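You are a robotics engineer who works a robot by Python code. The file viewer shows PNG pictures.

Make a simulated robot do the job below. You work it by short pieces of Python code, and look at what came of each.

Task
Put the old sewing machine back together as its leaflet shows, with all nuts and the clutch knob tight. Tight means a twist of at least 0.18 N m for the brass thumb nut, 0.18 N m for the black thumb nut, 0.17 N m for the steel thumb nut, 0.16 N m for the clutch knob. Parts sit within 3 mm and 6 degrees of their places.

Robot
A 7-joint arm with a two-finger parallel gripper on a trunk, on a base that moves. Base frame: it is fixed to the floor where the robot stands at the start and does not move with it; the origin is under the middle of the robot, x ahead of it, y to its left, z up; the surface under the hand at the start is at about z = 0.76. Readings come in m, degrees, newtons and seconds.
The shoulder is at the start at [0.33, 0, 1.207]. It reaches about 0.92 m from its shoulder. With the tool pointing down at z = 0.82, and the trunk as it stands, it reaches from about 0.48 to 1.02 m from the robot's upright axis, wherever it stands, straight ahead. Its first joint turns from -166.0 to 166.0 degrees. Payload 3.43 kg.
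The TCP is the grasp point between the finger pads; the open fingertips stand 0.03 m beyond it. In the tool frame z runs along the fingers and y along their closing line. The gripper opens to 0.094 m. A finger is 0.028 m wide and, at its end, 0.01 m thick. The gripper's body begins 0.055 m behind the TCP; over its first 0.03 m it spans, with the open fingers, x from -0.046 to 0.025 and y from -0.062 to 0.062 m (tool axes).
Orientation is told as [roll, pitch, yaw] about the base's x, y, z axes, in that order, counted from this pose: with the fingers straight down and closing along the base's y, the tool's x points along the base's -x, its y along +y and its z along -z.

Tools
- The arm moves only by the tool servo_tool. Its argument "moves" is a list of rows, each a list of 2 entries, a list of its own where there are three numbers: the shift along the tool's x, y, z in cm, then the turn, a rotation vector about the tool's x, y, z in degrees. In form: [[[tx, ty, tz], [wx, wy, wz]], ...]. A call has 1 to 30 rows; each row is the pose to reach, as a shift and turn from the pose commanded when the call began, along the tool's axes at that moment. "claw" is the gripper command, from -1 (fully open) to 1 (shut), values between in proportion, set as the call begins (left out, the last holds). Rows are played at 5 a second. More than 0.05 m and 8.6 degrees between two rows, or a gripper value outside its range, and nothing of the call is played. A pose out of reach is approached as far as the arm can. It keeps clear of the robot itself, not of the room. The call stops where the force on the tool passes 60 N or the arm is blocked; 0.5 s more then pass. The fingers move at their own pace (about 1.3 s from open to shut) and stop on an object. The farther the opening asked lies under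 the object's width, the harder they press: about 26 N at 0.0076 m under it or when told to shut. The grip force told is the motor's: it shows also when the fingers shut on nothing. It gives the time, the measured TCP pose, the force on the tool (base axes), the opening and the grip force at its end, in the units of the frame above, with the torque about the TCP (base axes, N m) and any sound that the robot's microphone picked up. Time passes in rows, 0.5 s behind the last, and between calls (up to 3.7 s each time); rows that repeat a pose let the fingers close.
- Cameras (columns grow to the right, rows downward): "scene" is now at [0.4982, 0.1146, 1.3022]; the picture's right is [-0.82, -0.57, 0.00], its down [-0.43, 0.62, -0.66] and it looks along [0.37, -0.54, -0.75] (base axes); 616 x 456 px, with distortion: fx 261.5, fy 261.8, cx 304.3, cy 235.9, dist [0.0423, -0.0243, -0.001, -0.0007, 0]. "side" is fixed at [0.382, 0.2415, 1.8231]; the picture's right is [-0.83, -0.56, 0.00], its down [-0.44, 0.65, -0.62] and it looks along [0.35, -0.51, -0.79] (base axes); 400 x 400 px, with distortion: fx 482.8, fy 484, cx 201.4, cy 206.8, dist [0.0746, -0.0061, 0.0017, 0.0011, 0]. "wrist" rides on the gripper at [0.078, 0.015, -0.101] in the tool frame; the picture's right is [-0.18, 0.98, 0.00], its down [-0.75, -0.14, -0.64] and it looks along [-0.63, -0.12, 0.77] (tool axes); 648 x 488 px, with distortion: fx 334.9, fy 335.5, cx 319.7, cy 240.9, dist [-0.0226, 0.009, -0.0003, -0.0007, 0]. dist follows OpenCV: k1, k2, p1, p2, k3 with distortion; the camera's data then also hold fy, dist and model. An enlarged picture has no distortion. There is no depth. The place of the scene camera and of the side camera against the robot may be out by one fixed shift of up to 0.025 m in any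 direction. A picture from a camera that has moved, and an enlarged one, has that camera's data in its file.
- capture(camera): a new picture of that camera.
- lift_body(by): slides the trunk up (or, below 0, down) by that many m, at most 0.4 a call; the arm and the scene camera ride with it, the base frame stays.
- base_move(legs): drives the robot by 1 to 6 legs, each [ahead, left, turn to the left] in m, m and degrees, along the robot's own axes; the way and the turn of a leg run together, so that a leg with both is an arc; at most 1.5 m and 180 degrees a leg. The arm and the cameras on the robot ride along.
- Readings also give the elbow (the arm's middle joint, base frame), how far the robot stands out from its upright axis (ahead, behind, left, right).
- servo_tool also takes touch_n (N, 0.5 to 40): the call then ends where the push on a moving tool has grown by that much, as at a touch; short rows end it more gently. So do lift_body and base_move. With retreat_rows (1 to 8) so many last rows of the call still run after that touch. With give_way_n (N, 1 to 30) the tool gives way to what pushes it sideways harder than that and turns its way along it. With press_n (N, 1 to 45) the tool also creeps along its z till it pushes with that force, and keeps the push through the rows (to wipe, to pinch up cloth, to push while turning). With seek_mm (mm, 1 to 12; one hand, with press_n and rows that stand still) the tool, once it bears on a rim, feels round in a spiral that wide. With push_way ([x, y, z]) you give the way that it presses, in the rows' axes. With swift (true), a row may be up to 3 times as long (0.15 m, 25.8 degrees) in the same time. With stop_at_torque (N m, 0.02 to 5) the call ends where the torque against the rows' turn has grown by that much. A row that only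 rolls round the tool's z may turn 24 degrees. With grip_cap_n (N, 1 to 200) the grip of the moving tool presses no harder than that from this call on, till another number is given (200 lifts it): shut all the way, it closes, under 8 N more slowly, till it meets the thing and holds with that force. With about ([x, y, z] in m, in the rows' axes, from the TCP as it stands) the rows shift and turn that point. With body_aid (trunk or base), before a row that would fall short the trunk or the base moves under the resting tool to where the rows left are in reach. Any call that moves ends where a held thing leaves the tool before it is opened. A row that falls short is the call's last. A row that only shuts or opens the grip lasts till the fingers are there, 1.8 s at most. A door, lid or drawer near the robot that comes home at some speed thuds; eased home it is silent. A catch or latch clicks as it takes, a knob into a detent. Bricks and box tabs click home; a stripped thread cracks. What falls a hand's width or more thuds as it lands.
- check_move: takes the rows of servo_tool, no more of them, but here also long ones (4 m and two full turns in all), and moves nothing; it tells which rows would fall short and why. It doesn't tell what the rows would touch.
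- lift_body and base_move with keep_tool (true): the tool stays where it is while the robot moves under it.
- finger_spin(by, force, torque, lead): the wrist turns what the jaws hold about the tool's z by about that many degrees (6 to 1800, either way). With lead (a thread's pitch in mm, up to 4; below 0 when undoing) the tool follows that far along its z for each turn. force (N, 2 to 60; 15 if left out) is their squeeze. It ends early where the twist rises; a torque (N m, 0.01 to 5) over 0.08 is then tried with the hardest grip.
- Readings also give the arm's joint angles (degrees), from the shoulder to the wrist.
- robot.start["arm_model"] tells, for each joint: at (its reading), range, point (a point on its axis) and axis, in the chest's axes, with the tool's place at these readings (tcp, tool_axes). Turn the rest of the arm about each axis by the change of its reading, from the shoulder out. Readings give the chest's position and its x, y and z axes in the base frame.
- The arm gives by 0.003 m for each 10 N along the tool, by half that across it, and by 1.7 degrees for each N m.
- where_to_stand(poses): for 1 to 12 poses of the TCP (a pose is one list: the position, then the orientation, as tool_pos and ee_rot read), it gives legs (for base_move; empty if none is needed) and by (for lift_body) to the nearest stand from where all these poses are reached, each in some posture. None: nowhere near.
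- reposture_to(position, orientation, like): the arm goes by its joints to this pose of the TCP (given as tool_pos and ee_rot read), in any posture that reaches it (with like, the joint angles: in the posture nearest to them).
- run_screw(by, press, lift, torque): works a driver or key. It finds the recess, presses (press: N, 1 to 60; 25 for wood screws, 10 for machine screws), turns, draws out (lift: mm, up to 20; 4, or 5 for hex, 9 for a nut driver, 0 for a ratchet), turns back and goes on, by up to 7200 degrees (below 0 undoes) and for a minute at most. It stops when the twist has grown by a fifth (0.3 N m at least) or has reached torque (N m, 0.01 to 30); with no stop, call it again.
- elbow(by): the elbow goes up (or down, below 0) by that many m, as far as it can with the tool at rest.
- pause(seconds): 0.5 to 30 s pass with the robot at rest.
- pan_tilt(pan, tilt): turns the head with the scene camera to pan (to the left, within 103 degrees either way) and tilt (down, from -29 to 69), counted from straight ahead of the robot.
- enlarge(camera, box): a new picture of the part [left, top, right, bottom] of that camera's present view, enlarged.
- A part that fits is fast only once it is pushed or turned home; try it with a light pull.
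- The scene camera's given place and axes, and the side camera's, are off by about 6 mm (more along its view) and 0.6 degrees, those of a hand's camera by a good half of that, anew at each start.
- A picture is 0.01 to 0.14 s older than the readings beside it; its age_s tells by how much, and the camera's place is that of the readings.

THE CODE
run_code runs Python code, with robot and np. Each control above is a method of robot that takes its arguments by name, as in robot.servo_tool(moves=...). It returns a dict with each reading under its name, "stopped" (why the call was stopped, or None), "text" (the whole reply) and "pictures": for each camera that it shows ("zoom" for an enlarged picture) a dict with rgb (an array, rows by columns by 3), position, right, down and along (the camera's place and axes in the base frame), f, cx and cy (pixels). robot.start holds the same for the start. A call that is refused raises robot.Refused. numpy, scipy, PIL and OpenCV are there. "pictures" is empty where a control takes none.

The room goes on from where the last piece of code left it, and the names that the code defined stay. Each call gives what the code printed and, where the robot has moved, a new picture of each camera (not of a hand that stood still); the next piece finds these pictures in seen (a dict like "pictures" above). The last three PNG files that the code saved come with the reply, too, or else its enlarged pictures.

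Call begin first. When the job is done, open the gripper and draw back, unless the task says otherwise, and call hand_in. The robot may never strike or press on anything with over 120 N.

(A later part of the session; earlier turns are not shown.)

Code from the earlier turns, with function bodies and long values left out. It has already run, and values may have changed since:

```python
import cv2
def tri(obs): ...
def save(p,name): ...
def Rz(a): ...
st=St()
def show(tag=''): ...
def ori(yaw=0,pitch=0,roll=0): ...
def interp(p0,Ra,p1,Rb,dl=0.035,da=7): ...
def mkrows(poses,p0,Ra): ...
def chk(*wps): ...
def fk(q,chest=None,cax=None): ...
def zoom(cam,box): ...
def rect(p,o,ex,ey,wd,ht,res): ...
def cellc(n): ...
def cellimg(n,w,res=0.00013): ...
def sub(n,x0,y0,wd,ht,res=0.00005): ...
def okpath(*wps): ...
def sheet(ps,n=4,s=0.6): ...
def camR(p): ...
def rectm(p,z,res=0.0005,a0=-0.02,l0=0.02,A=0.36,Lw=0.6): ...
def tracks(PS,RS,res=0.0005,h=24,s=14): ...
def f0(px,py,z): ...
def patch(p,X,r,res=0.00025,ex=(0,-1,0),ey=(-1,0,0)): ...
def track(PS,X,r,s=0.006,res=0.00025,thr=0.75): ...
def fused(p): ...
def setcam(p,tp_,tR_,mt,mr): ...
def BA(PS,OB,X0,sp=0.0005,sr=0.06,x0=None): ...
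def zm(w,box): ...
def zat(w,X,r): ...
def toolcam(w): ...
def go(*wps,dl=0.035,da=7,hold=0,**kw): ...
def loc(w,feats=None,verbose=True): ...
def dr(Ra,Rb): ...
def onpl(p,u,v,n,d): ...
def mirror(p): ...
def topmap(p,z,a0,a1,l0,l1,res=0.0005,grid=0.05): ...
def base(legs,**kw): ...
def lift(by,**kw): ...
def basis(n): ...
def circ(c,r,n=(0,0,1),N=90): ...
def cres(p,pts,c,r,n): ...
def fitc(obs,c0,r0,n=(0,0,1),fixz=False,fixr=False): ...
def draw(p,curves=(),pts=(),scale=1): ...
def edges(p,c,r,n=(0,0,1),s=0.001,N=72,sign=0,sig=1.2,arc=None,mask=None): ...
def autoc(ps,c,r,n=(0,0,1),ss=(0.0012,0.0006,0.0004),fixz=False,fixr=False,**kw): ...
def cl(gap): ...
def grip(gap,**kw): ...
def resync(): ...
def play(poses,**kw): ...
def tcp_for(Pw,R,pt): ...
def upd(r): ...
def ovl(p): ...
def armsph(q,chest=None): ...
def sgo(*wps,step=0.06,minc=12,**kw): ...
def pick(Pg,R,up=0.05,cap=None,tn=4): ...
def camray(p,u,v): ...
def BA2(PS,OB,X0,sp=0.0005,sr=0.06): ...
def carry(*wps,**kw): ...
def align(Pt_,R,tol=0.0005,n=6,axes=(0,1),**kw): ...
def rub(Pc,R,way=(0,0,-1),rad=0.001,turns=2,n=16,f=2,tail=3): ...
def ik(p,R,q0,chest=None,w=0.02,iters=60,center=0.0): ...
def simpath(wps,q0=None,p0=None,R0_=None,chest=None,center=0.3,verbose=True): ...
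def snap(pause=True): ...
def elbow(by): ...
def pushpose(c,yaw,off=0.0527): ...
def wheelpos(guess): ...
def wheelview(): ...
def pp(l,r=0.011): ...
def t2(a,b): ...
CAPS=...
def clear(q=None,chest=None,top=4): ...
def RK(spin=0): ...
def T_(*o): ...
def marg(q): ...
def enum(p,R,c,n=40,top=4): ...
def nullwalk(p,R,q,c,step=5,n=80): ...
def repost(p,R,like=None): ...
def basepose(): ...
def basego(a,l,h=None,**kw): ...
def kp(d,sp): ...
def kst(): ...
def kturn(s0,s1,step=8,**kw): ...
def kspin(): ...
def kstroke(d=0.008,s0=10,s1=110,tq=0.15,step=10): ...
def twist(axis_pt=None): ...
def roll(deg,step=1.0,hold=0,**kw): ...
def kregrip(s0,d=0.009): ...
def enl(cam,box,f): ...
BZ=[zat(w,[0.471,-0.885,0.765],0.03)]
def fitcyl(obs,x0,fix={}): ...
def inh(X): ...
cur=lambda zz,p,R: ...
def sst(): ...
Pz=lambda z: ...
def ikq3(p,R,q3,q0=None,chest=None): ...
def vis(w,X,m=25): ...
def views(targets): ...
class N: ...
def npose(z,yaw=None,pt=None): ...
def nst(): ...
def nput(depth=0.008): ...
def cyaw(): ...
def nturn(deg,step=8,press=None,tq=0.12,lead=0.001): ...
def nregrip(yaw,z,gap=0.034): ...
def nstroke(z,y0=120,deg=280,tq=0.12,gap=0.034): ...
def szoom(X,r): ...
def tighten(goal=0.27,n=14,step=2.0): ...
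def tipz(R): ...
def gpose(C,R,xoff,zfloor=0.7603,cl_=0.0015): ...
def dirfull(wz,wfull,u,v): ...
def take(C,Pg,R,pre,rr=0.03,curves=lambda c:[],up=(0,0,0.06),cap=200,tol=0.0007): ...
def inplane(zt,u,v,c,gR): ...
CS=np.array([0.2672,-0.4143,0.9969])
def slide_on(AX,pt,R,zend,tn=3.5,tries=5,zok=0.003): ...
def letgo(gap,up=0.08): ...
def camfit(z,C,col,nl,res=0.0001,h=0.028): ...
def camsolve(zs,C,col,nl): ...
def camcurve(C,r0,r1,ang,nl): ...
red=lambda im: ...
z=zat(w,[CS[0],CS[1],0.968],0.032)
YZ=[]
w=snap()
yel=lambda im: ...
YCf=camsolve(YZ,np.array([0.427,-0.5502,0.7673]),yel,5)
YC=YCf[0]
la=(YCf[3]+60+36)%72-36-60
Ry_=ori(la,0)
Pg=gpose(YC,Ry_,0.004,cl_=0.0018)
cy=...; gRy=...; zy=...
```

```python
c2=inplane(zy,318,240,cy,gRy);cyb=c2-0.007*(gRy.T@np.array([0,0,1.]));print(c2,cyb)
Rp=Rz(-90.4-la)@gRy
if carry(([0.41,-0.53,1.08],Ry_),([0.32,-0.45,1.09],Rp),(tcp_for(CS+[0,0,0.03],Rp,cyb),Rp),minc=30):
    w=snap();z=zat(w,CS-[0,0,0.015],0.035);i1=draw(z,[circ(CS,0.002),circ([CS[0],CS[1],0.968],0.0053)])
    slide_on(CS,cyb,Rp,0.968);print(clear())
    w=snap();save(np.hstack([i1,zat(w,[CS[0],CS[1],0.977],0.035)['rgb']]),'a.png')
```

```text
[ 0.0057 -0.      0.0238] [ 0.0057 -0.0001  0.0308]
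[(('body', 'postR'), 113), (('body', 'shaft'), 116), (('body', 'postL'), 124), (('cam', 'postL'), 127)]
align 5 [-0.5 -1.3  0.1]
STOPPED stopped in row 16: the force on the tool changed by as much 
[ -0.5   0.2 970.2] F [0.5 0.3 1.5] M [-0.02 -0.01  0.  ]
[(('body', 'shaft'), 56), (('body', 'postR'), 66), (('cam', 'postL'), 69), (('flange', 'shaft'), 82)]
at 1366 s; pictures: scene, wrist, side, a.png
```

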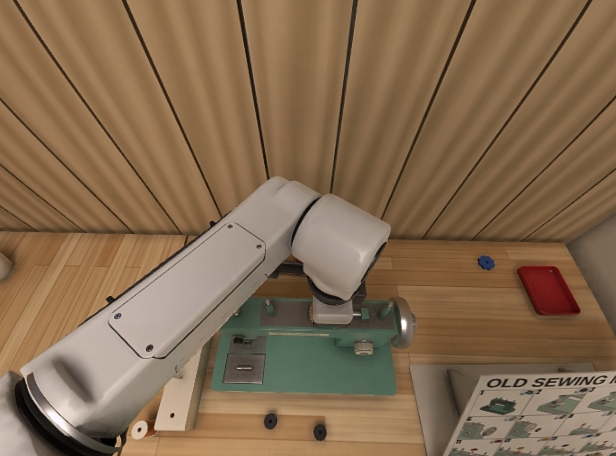

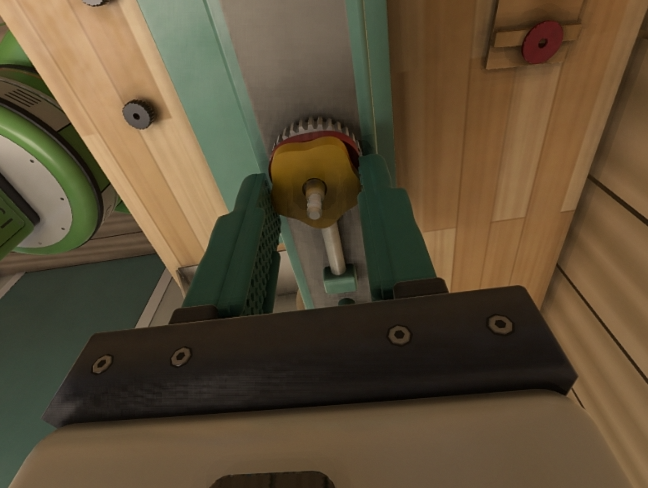

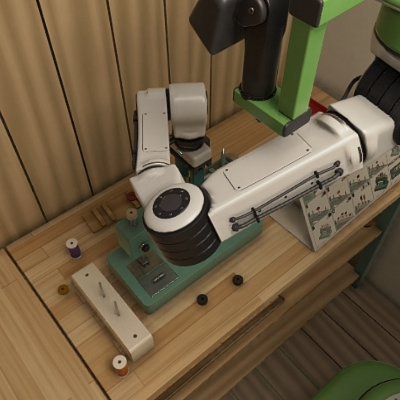

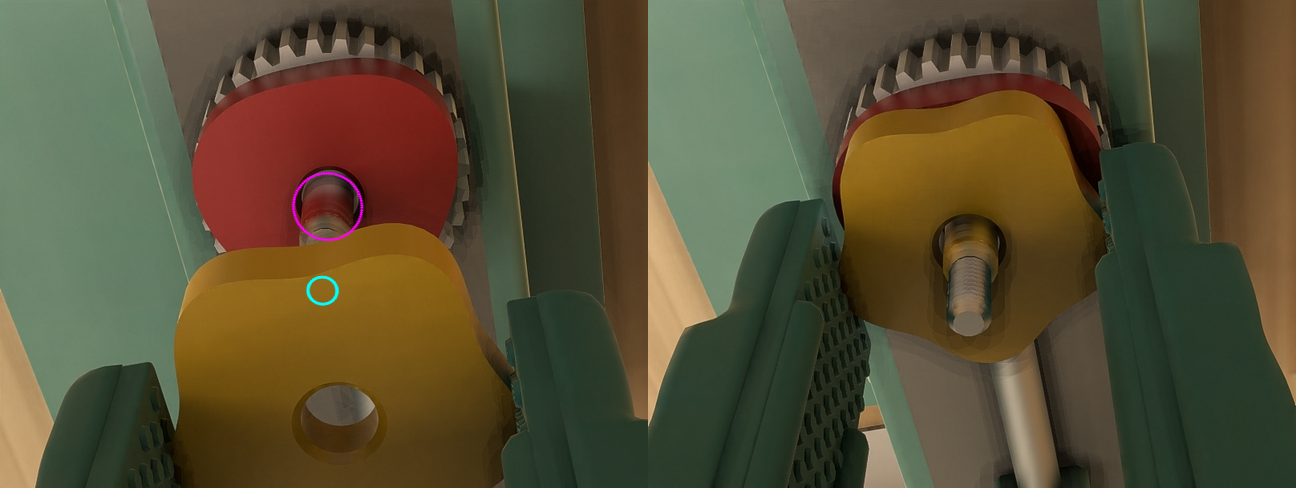

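```python
letgo(0.054,0.065)
w=snap();z=zat(w,[CS[0],CS[1],0.972],0.032)
f=camsolve([z],np.array([CS[0],CS[1],0.975]),yel,5)
save(np.hstack([draw(z,[camcurve([CS[0],CS[1],0.975],*f[1:],5)]),cv2.resize(szoom([CS[0],CS[1],0.965],0.035)['rgb'],(648,488))]),'a.png')
blu=lambda im:(im[...,2]>1.25*im[...,0])
BCf=camsolve(BZ,np.array([0.472,-0.886,0.7673]),blu,8)
save(np.hstack([draw(z,[camcurve(*BCf,8),circ(BCf[0],0.0053)]) for z in BZ]),'b.png')
```

```text
centre [ 0.2665 -0.4143] r0 0.02 r1 0.0017 lobe -18.4 rms 0.19
centre [ 0.4724 -0.8889] r0 0.0201 r1 0.0016 lobe 10.7 rms 0.79
at 1369 s; pictures: scene, wrist, side, a.png, b.png
```

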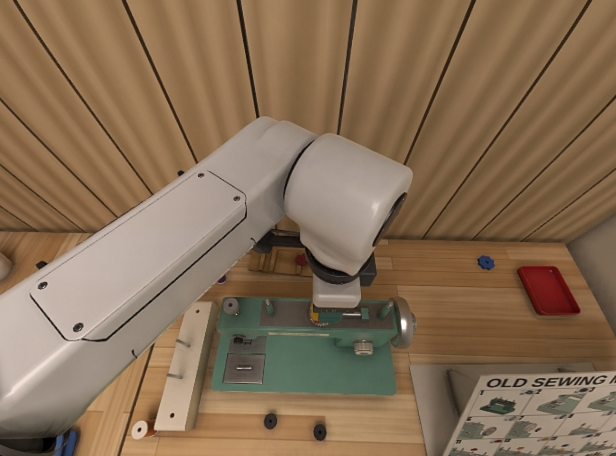

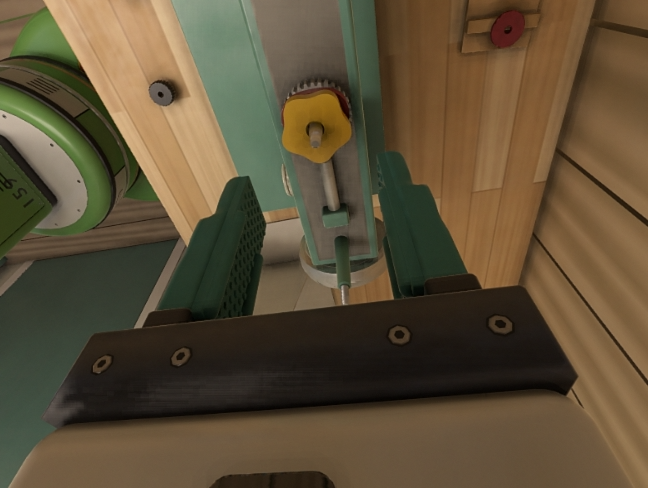

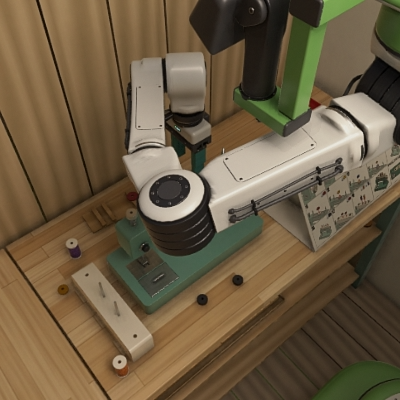

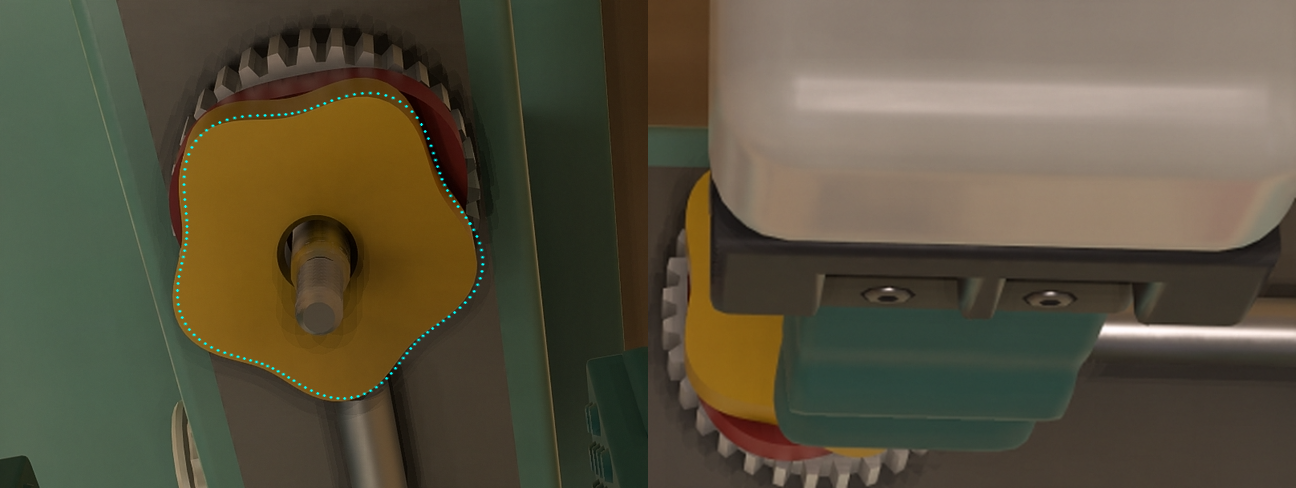

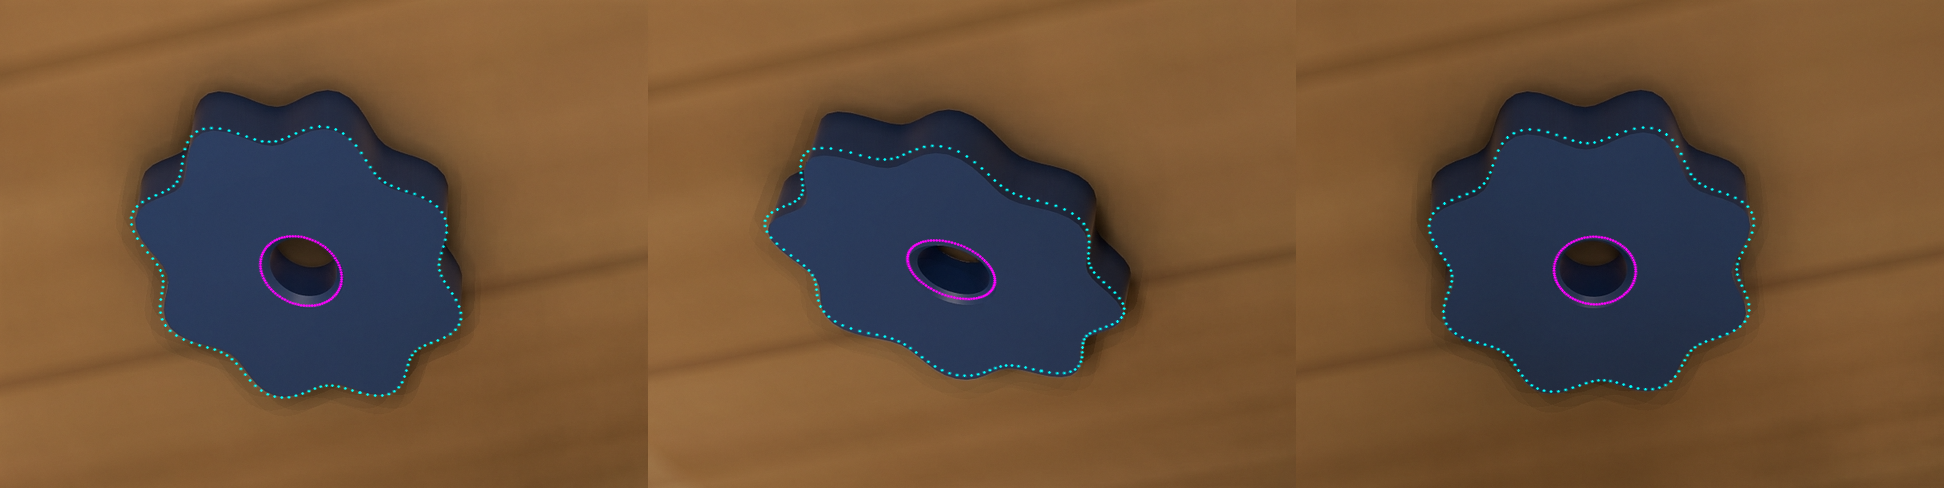

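```python
CAPS['stack']=(np.array([CS[0],CS[1],0.93]),np.array([CS[0],CS[1],0.958]),0.024)
carry(([0.33,-0.50,1.11],ori(-40,10)),minc=30)
basego(-0.395,-0.66,0)
Rb=ori(BCf[3]-22.5,16);BC=BCf[0]
Pg=gpose(BC-[0,0,0.002],Rb,0.004,cl_=0.0015);print(Pg)
wp=[([0.39,-0.82,1.10],Rb),(Pg+[-0.03,0,0.15],Rb),(Pg+[-0.01,0,0.06],Rb),(Pg,Rb)]
simpath(wp)
for q3 in (110,125,140):
    q,c=ikq3(Pg,Rb,q3,[-10,63,111,60,-60,-50,-60]);print(q.round(0),round(c,3),clear(q,top=3))
```

```text
[(('body', 'postR'), 144), (('fore', 'wall'), 153), (('wrist', 'wall'), 158), (('flange', 'postR'), 175)]
chest [-0.0668 -0.6595  1.3562] [0.1137, -0.432, -15.4] None
axis (array([-0.394 , -0.6636]), -0.3000000000000007)
[ 0.4683 -0.8883  0.7945]
[ 0.39 -0.82  1.1 ] [-33.  83.  91. 106. -69. -84. -61.] err 0.0 [(('fore', 'wall'), 102), (('wrist', 'wall'), 109), (('body', 'wall'), 137)]
[ 0.438 -0.888  0.944] [-20.  70.  97.  82. -57. -71. -56.] err 0.0 [(('fore', 'wall'), 56), (('wrist', 'wall'), 63), (('body', 'wall'), 89)]
[ 0.458 -0.888  0.854] [-16.  60.  95.  66. -52. -63. -48.] err 0.0 [(('fore', 'wall'), 41), (('wrist', 'wall'), 47), (('elbow', 'leaf'), 51)]
[ 0.468 -0.888  0.794] [-11.  55.  92.  53. -50. -56. -41.] err 0.0 [(('elbow', 'leaf'), 19), (('fore', 'wall'), 36), (('wrist', 'wall'), 41)]
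[ -7.  64. 110.  51. -66. -47. -47.] 0.0 [(('fore', 'wall'), 31), (('wrist', 'wall'), 38), (('body', 'wall'), 59)]
[ -3.  70. 125.  50. -81. -39. -50.] 0.0 [(('fore', 'wall'), 29), (('wrist', 'wall'), 36), (('body', 'wall'), 59)]
[  2.  75. 140.  50. -97. -31. -50.] 0.0 [(('fore', 'wall'), 29), (('wrist', 'wall'), 36), (('body', 'wall'), 59)]
at 1374 s; pictures: scene, wrist, side
```

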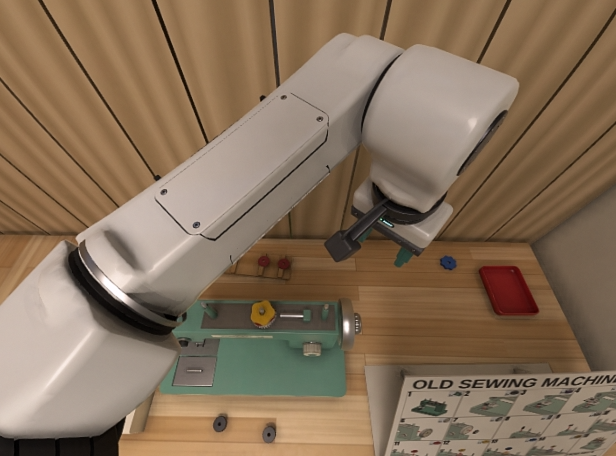

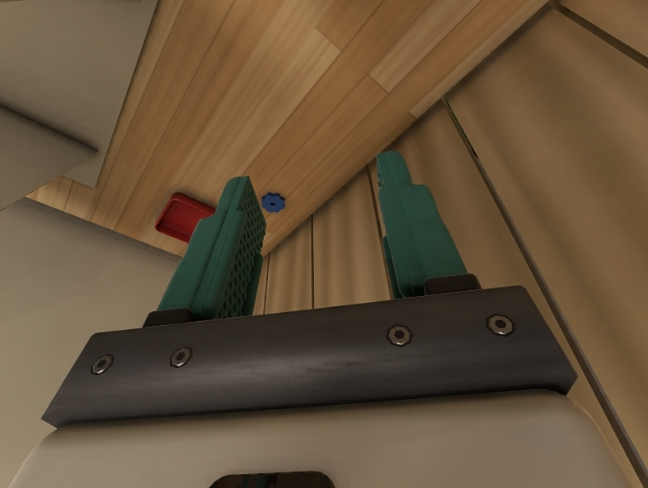

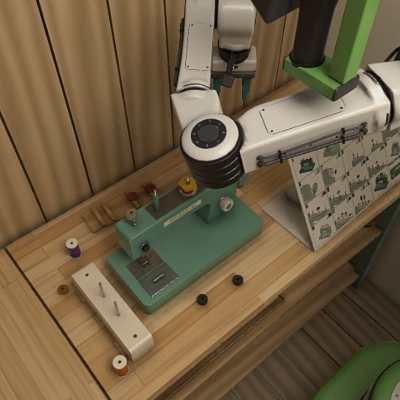

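```python
Rb=ori(BCf[3]-22.5,19);Pg=gpose(BC-[0,0,0.002],Rb,0.005,cl_=0.0012);print(Pg)
grip(0.058)
carry(([0.39,-0.82,1.09],Rb),minc=35);elbow(0.05)
carry((Pg+[-0.035,0,0.16],Rb),minc=35)
if st.q[2]<120: elbow(0.07)
if sgo((Pg+[-0.008,0,0.05],Rb),minc=28):
    show();w=snap();z=zat(w,BC,0.03)
    BCf2=camsolve([z],BC,blu,8)
    save(draw(z,[camcurve(*BCf2,8),circ(BCf2[0],0.0053)]),'a.png')
```

```text
[ 0.4678 -0.8882  0.7944]
[(('elbow', 'postR'), 112), (('fore', 'wall'), 114), (('wrist', 'wall'), 121), (('body', 'wall'), 141)]
elbow [ 0.2548 -0.4811  1.286 ] [-34.6  79.   89.5 108.7 -63.  -84.8 -61.6] None [-0.2 -0.2 -0.1]
[(('fore', 'wall'), 72), (('wrist', 'wall'), 79), (('elbow', 'postR'), 94), (('body', 'wall'), 99)]
elbow [ 0.292  -0.5851  1.2824] [-17.6  80.2 109.2  85.4 -62.7 -61.6 -66.9] None [-0.4 -0.4 -1.1]
[(('fore', 'wall'), 44), (('wrist', 'wall'), 51), (('body', 'wall'), 71), (('flange', 'wall'), 90)]
 p [ 0.4603 -0.8888  0.8451] e [ -0.2 -18.8 -11.5] F [ 0.4  0.6 -0.1] M [ 0.01 -0.02  0.01] gap 0.0579 grip 0.1 q [-12.1, 69.8, 111.8, 65.7, -60.9, -51.2, -58.4] stop: None 
centre [ 0.4722 -0.8885] r0 0.0201 r1 0.0017 lobe 10.7 rms 0.48
at 1384 s; pictures: scene, wrist, side, a.png
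```

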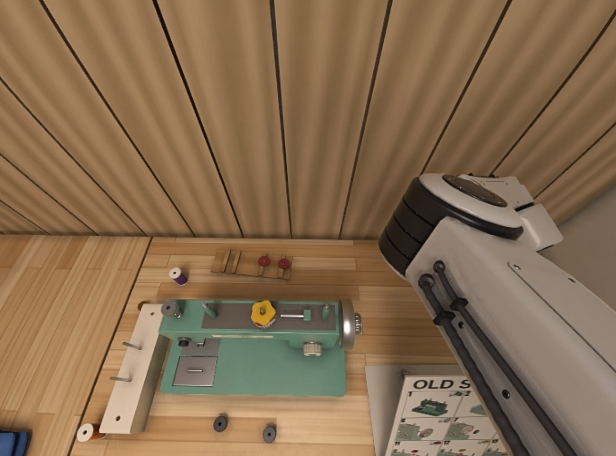

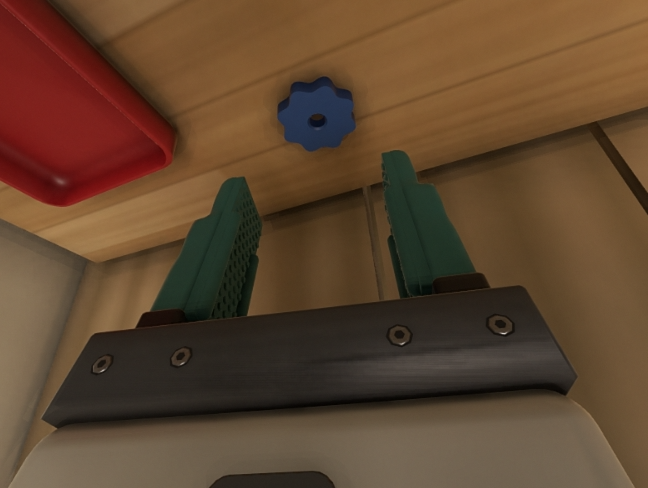

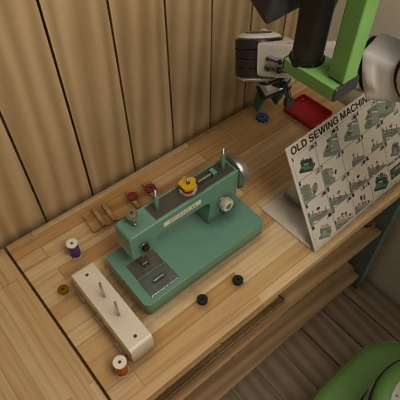

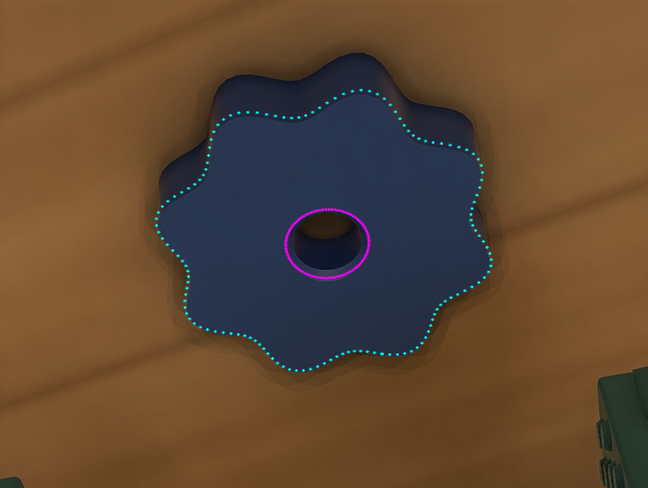

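```python
BC=np.array([0.4726,-0.8886,0.7673]);Rb=ori(10.7,18);Pg=gpose(BC-[0,0,0.002],Rb,0.0075,cl_=0.0012);print(Pg)
simpath([(Pg+[-0.005,0,0.04],Rb),(Pg,Rb)])
if sgo((Pg+[-0.005,0,0.04],Rb),minc=28):
    cb,gRb,zb=take(BC,Pg,Rb,0.049,curves=lambda c:[camcurve(c,0.0197,0.0018,10.7,8),circ(c,0.0053)],up=(-0.02,0,0.06))
```

```text
[ 0.4711 -0.8891  0.7944]
[ 0.466 -0.889  0.834] [ -9.  63. 101.  60. -52. -62. -75.] err 0.0 [(('fore', 'wall'), 38), (('wrist', 'wall'), 45), (('body', 'wall'), 64)]
[ 0.471 -0.889  0.794] [ -6.  58.  96.  50. -49. -58. -70.] err 0.0 [(('fore', 'wall'), 36), (('elbow', 'leaf'), 37), (('wrist', 'wall'), 42)]
[(('fore', 'wall'), 39), (('wrist', 'wall'), 46), (('body', 'wall'), 66), (('flange', 'wall'), 85)]
align 2 [-0.5  0.3  0.9]
at [ 0.  -0.3  0.2] [ 0.1 -0.6  0.4] [(('fore', 'wall'), 35), (('wrist', 'wall'), 42)]
grip p [ 0.4712 -0.8902  0.7946] e [  0.1 -17.9  10.6] F [-0.5 -0.3 -0.8] M [-0.01  0.01  0.01] gap 0.0395 grip 25.8 q [-3.9, 62.7, 106.4, 49.0, -58.0, -54.0, -73.5] stop: None 
up p [ 0.4513 -0.8913  0.8687] e [  0.1 -17.9  10.6] F [-0.2 -1.   0.8] M [ 0.01 -0.01  0.02] gap 0.0395 grip 26.1 q [-10.0, 71.3, 109.3, 68.3, -58.8, -62.4, -83.0] stop: None 
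in hand [0.0068 0.0007 0.0271]
at 1395 s; pictures: scene, wrist, side, a.png
```

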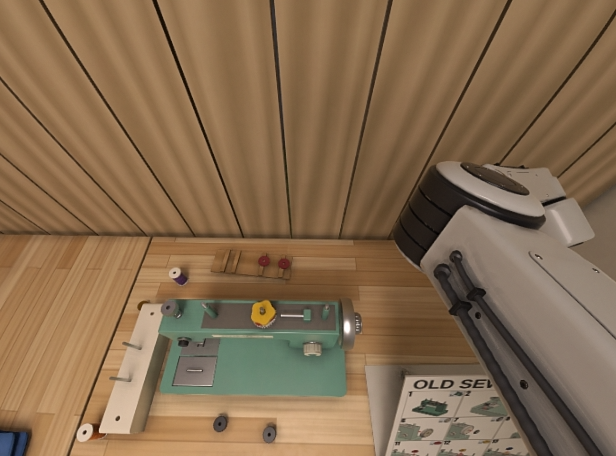

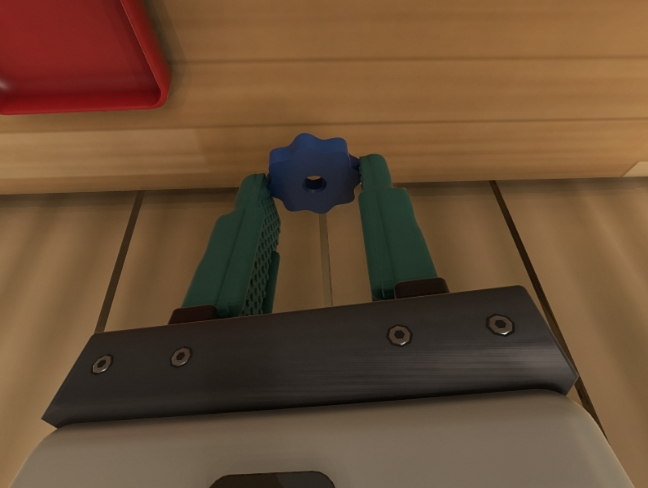

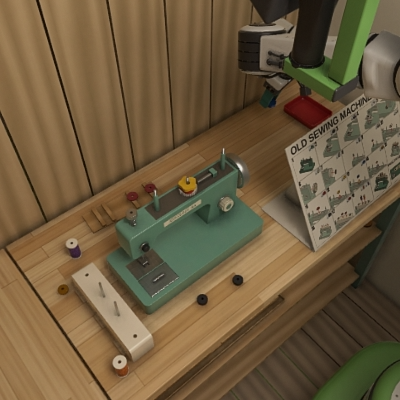

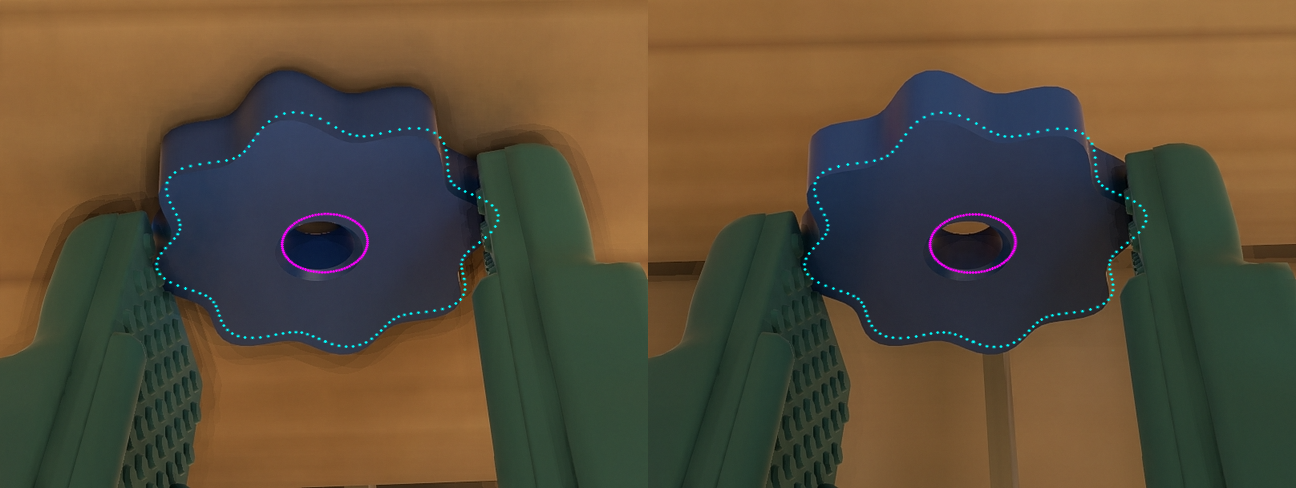

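```python
c2=inplane(zb,319,251,cb,gRb);c2=c2*0.7+0.3*np.array([cb[0],c2[1],cb[2]]);cbb=c2-0.007*(gRb.T@np.array([0,0,1.]));print(c2,cbb)
Rp=Rz(-90.4-10.7)@gRb
wp=[([0.39,-0.82,1.09],Rb),([0.33,-0.58,1.10],Rz(-50)@Rb),([0.28,-0.44,1.09],Rp),(tcp_for(CS+[0,0,0.03],Rp,cbb),Rp)]
simpath(wp)
if carry(*wp[:2],minc=30) and carry(*wp[2:],minc=30):
    w=snap();z=zat(w,CS-[0,0,0.005],0.04);save(draw(z,[circ(CS,0.002),circ([CS[0],CS[1],0.975],0.0053),circ(st.fp+st.fR@c2,0.0053)]),'a.png');show()
```

```text
[ 0.006  -0.0002  0.0273] [ 0.0082 -0.0002  0.034 ]
[ 0.39 -0.82  1.09] [-29.  88.  96. 106. -68. -84. -89.] err 0.0 [(('fore', 'wall'), 108), (('wrist', 'wall'), 116), (('body', 'wall'), 140)]
[ 0.33 -0.58  1.1 ] [-77.  86.  97. 118. -83. -67.  -1.] err 0.0 [(('cam', 'postR'), 137), (('body', 'postR'), 139), (('flange', 'postR'), 158)]
[ 0.28 -0.44  1.09] [-91.  82.  97. 101. -99. -82.  82.] err 0.0 [(('cam', 'postL'), 126), (('body', 'shaft'), 142), (('body', 'postL'), 144)]
[ 0.267 -0.412  1.062] [-94.  80.  99.  98. -97. -81.  88.] err 0.0 [(('cam', 'postL'), 100), (('body', 'postL'), 105), (('body', 'shaft'), 116)]
[(('cam', 'postR'), 134), (('body', 'postR'), 137), (('flange', 'postR'), 155), (('body', 'leaf'), 157)]
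[(('cam', 'postL'), 100), (('body', 'postL'), 107), (('body', 'shaft'), 116), (('flange', 'postL'), 123)]
 p [ 0.2674 -0.4145  1.0622] e [  0.  -17.7 -90.5] F [ 0.4  0.7 -0.3] M [-0.   -0.02  0.04] gap 0.0395 grip 26.0 q [-94.2, 78.2, 96.2, 98.8, -95.1, -84.5, 86.6] stop: None
at 1407 s; pictures: scene, wrist, side, a.png
```

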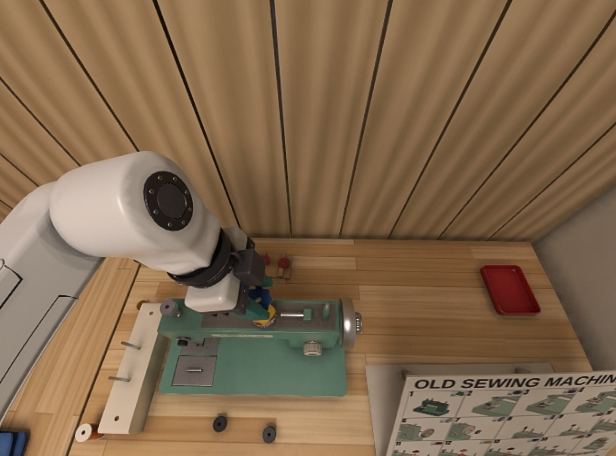

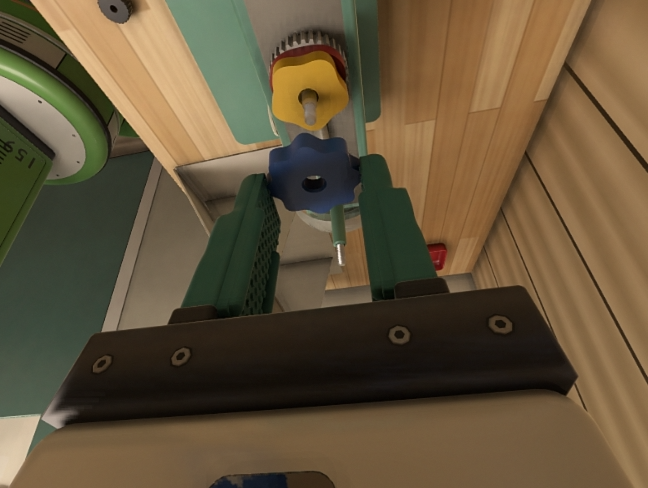

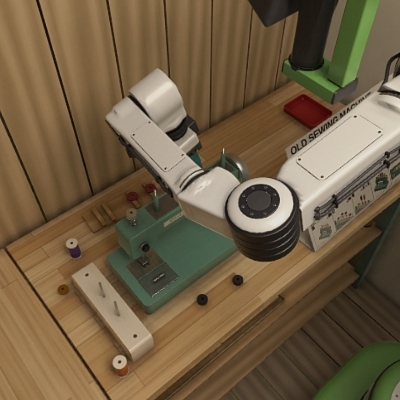

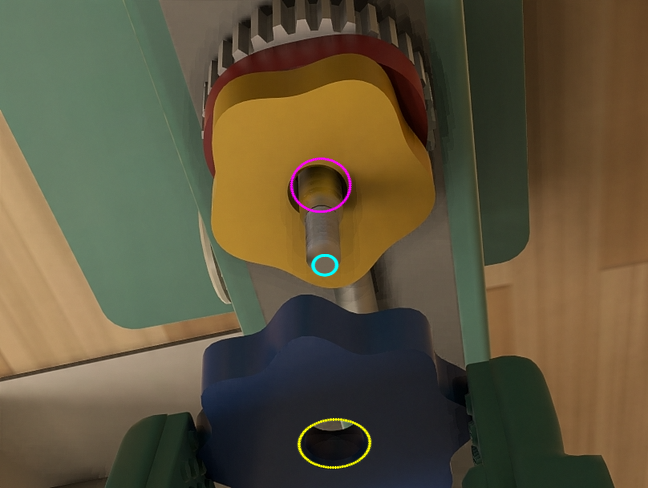

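```python
slide_on(CS,cbb+[0.0004,0,0],Rp,0.976,tn=3);print(clear())
w=snap();save(zat(w,[CS[0],CS[1],0.984],0.035)['rgb'],'a.png')
```

```text
align 3 [ 0.4 -0.3 -0.6]
STOPPED stopped in row 13: the force on the tool changed by as much 
[  0.1  -0.4 976.4] F [-0.4 -0.2  0.9] M [-0.05  0.03  0.  ]
[(('cam', 'postL'), 52), (('body', 'postL'), 64), (('body', 'shaft'), 66), (('cam', 'snut'), 75)]
at 1413 s; pictures: scene, wrist, side, a.png
```

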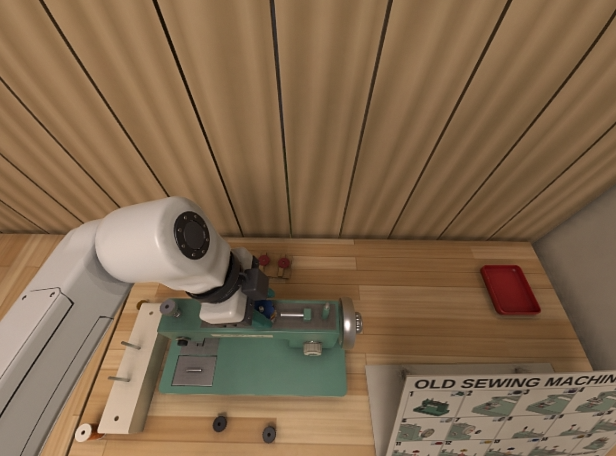

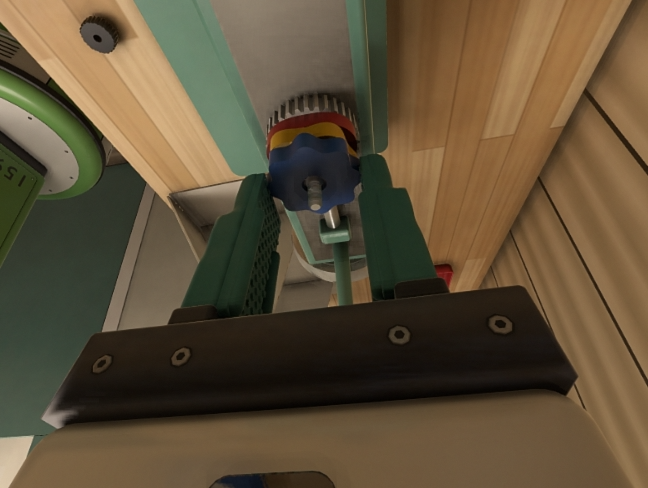

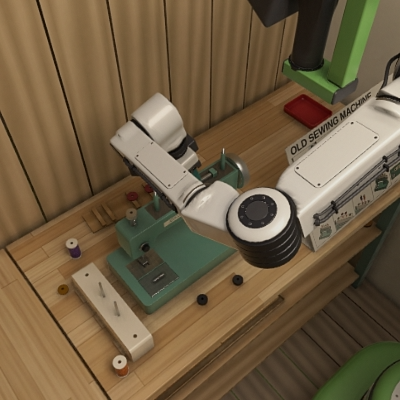

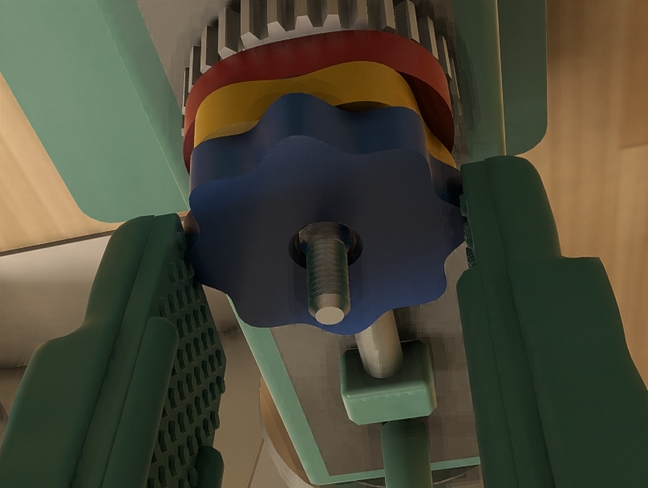

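```python
letgo(0.054,0.065)
w=snap();z=zat(w,[CS[0],CS[1],0.978],0.032)
f=camsolve([z],np.array([CS[0],CS[1],0.9845]),blu,8);save(draw(z,[camcurve([CS[0],CS[1],0.9845],0.0197,0.0018,-90.4,8)]),'a.png')
CAPS['stack']=(np.array([CS[0],CS[1],0.93]),np.array([CS[0],CS[1],0.966]),0.024)
carry(([0.28,-0.44,1.12],ori(-80,0)),minc=30)
basego(-0.43,-0.44,0);show();print(clear())
BN=np.array([0.342,-0.078,0.768])
wp=[([0.33,-0.10,1.05],ori(-90,0)),([0.342,-0.07,0.9],ori(-90,0)),([0.342,-0.078,0.792],ori(-90,0))]
simpath(wp);
```

```text
centre [ 0.2671 -0.4139] r0 0.0199 r1 0.0017 lobe -0.3 rms 0.31
[(('body', 'postR'), 161), (('body', 'shaft'), 178), (('body', 'stack'), 186), (('body', 'postL'), 186)]
chest [-0.1003 -0.4332  1.3459] [0.1389, -0.2008, -14.3] None
axis (array([-0.4299, -0.4338]), 0.7999999999999989)
 p [ 0.2467 -0.2099  1.119 ] e [ -0.1  -0.2 -79.4] F [-0.3  0.1 -0.6] M [-0.02 -0.01 -0.02] gap 0.0536 grip 0.0 q [-87.6, 84.2, 88.9, 109.5, -85.1, -92.9, 58.4] stop: None 
[(('body', 'postL'), 170), (('body', 'snut'), 175), (('flange', 'postL'), 205), (('flange', 'snut'), 205)]
[ 0.33 -0.1   1.05] [-79.  83.  96.  78. -84. -83.  91.] err 0.0 [(('body', 'wall'), 162), (('body', 'snut'), 166), (('body', 'arm'), 178)]
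[ 0.342 -0.07   0.9  ] [-73.  69.  98.  57. -76. -73. 103.] err 0.0 [(('body', 'cpins'), 107), (('body', 'arm'), 112), (('flange', 'arm'), 130)]
[ 0.342 -0.078  0.792] [-66.  59.  93.  39. -71. -64. 112.] err 0.0 [(('body', 'cover'), 26), (('flange', 'cover'), 56), (('body', 'cpins'), 58)]
at 1421 s; pictures: scene, wrist, side, a.png
```

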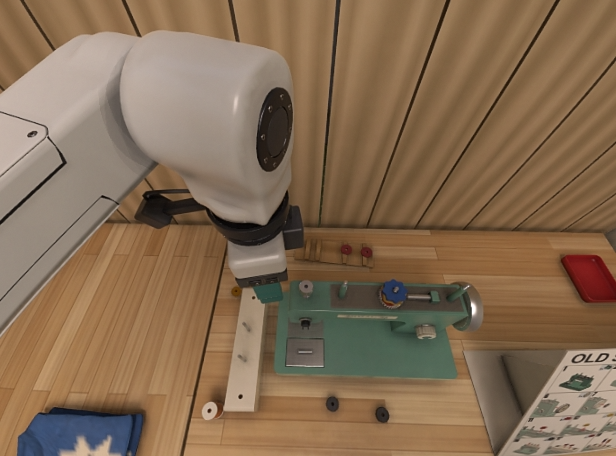

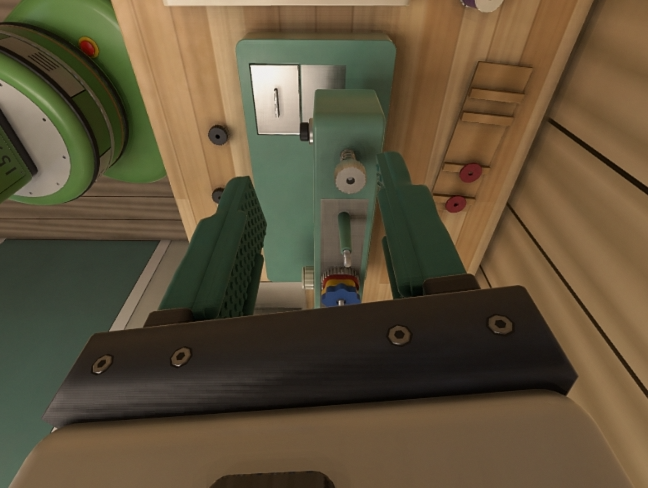

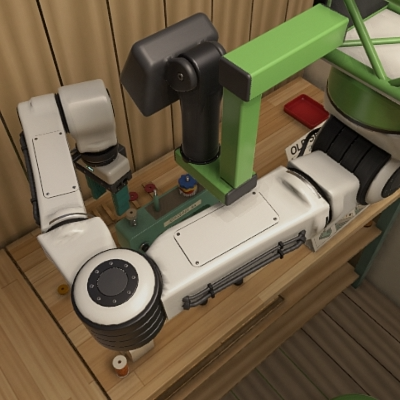

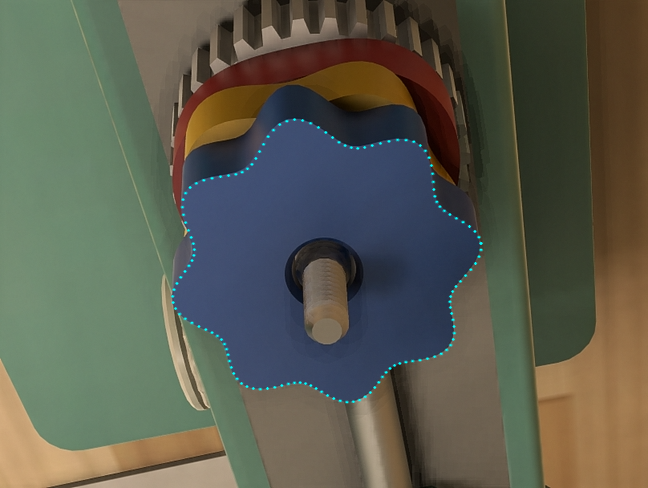

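```python
CAPS['orange']=(np.array([0.085,-0.076,0.76]),np.array([0.085,-0.076,0.805]),0.016)
NZ=[]
grip(0.042)
carry(([0.33,-0.10,1.05],ori(-140,0)),minc=30)
for P,yaw in (([0.345,-0.07,0.90],-160),([0.342,-0.072,0.85],-90)):
    if not carry((P,ori(yaw,0)),minc=30): break
    if st.q[2]<105: elbow(0.04)
    w=snap();NZ.append(zat(w,BN,0.022))
show();save(np.hstack([z['rgb'] for z in NZ]),'a.png')
```

```text
STOPPED stopped in row 3: the arm was blocked (arm near the robot's body); the commanded pose is now the measured one
[(('cam', 'wall'), 101), (('body', 'arm'), 107), (('body', 'cpins'), 109), (('flange', 'arm'), 131)]
elbow [ 0.0544 -0.1052  1.2596] [-69.8  78.6 116.9  56.7 -95.2 -61.1 172.1] None [-1.8 -0.   0.2]
[(('body', 'cpins'), 76), (('body', 'cover'), 84), (('flange', 'cpins'), 107), (('body', 'arm'), 108)]
 p [ 0.3446 -0.0729  0.848 ] e [  0.1  -0.1 -90.2] F [ 0.7 -0.7 -0.6] M [-0.02  0.    0.02] gap 0.0415 grip 0.2 q [-66.7, 73.5, 118.1, 49.0, -95.7, -58.1, 105.9] stop: None
at 1433 s; pictures: scene, wrist, side, a.png
```

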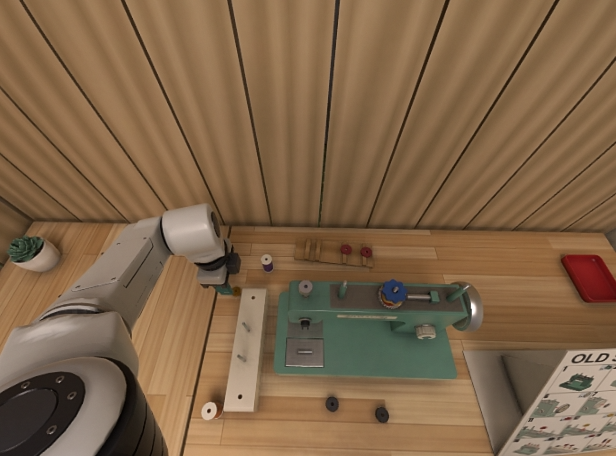

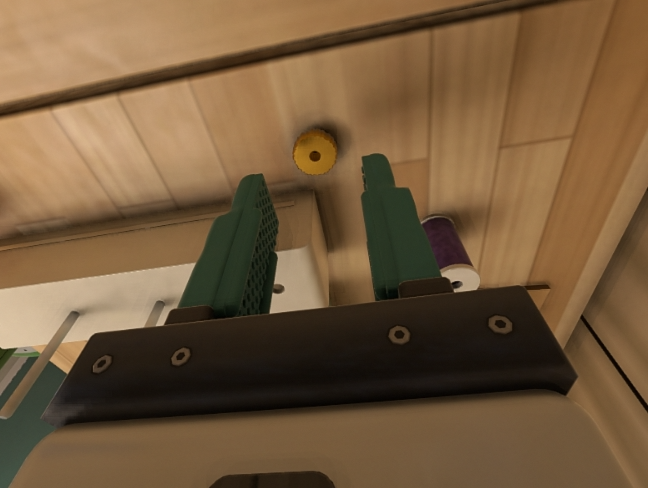

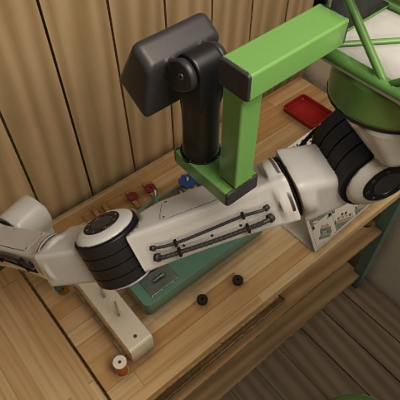

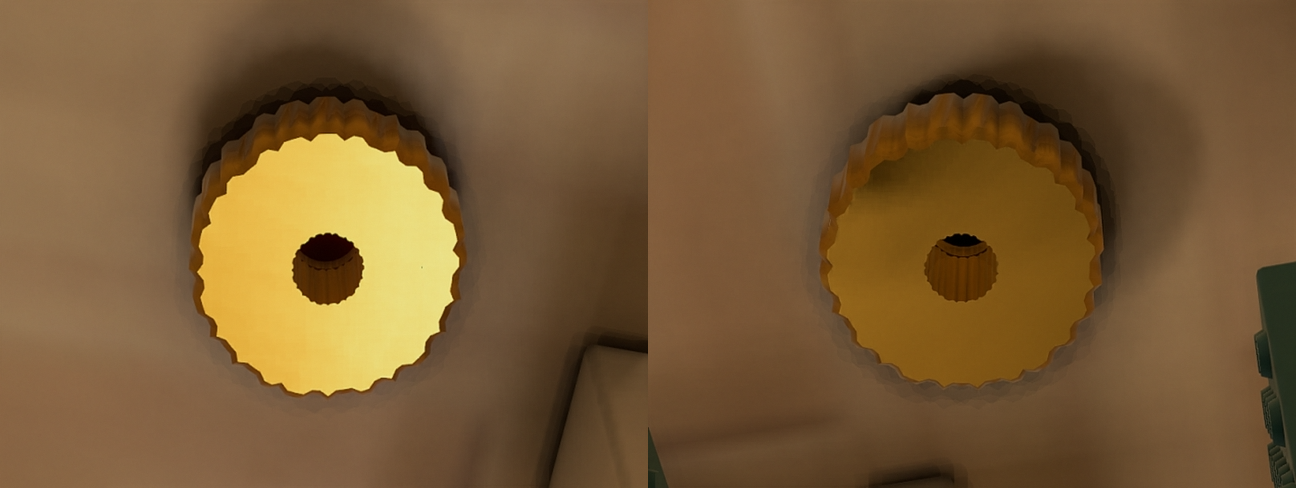

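```python
X,e=tri([(NZ[0],328,269),(NZ[1],313,268)]);print(X,e)
ob=[(NZ[1],[(178,262),(449,268),(310,140),(312,386)],1),(NZ[1],[(300,93),(335,94)],0),(NZ[0],[(198,268),(460,262),(328,134),(328,396)],1),(NZ[0],[(322,97),(355,99)],0)]
xx,e=fitcyl(ob,[X[0],X[1],0.012,0.7615,0.772],fix={3});print(xx,e)
BN=np.array([xx[0],xx[1],X[2]*0.5+xx[4]*0.5]);Rn=ori(-90,0)
Pg=gpose(BN,Rn,0.0,cl_=0.0028);print(BN,Pg)
if sgo((Pg+[0,0.002,0.03],Rn),minc=25):
    w=snap();z=zat(w,BN,0.022);save(draw(z,[circ(BN,0.0033),circ(BN,xx[2])]),'a.png')
```

```text
[ 0.341  -0.0786  0.7714] [0.1, 0.1]
[ 0.3411 -0.0785  0.0123  0.7615  0.7717] 0.14256410413952678
[ 0.3411 -0.0785  0.7715] [ 0.3409 -0.0785  0.7931]
[(('body', 'cover'), 57), (('body', 'cpins'), 64), (('flange', 'cover'), 87), (('body', 'purple'), 88)]
at 1434 s; pictures: scene, wrist, side, a.png
```

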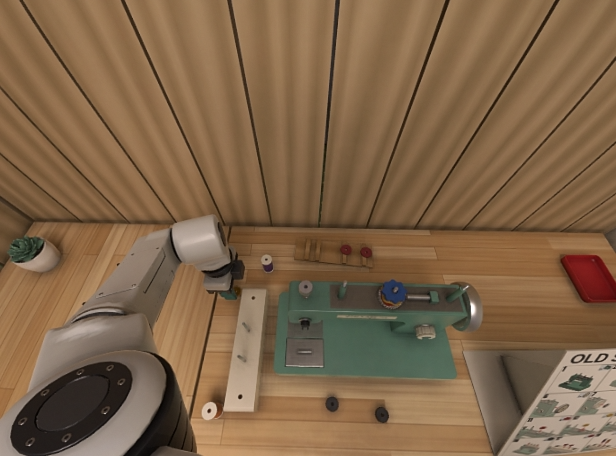

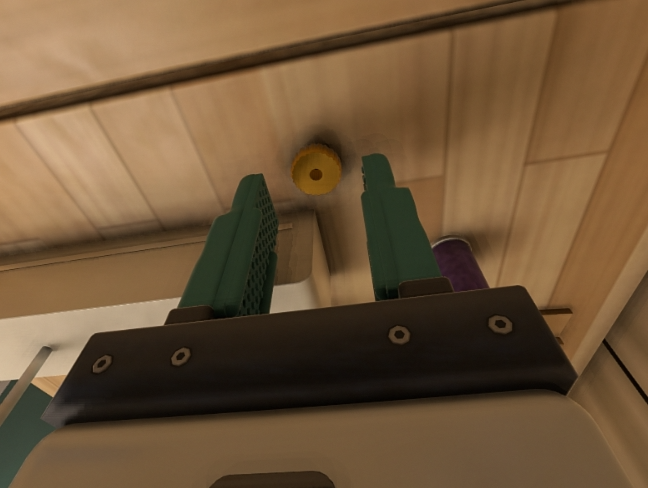

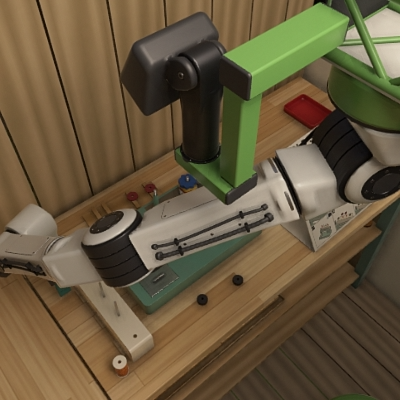

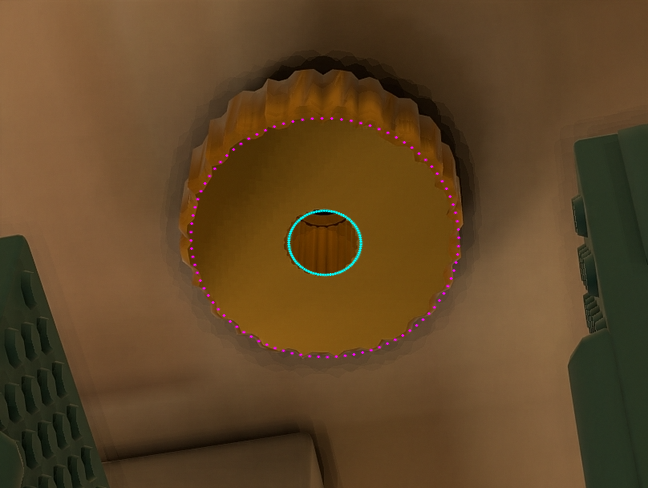

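```python
cN,gRN,zN=take(BN,Pg,Rn,0.032,rr=0.022,curves=lambda c:[circ(c,0.0033),circ(c,0.0123)],up=(0,0.003,0.07),tol=0.0005)
```

```text
align 5 [ 0.6 -1.   0.3]
at [ 0.1 -0.2 -0.4] [-0.7  0.3 -0.6] [(('body', 'cover'), 28), (('body', 'cpins'), 56)]
grip p [ 0.3426 -0.0787  0.7923] e [ -0.    0.1 -89.9] F [ 0.4 -0.2  0.5] M [ 0.01  0.01 -0.01] gap 0.0248 grip 25.6 q [-62.7, 66.8, 118.5, 38.7, -96.6, -54.3, 110.6] stop: None 
up p [ 0.3424 -0.0775  0.8754] e [ -0.    0.1 -89.9] F [ 0.6 -0.9 -1.1] M [-0.02 -0.04  0.  ] gap 0.0248 grip 26.5 q [-68.4, 76.8, 118.5, 54.7, -95.4, -59.1, 102.2] stop: None 
in hand [ 0.     -0.0002  0.0213]
at 1445 s; pictures: scene, wrist, side, a.png
```

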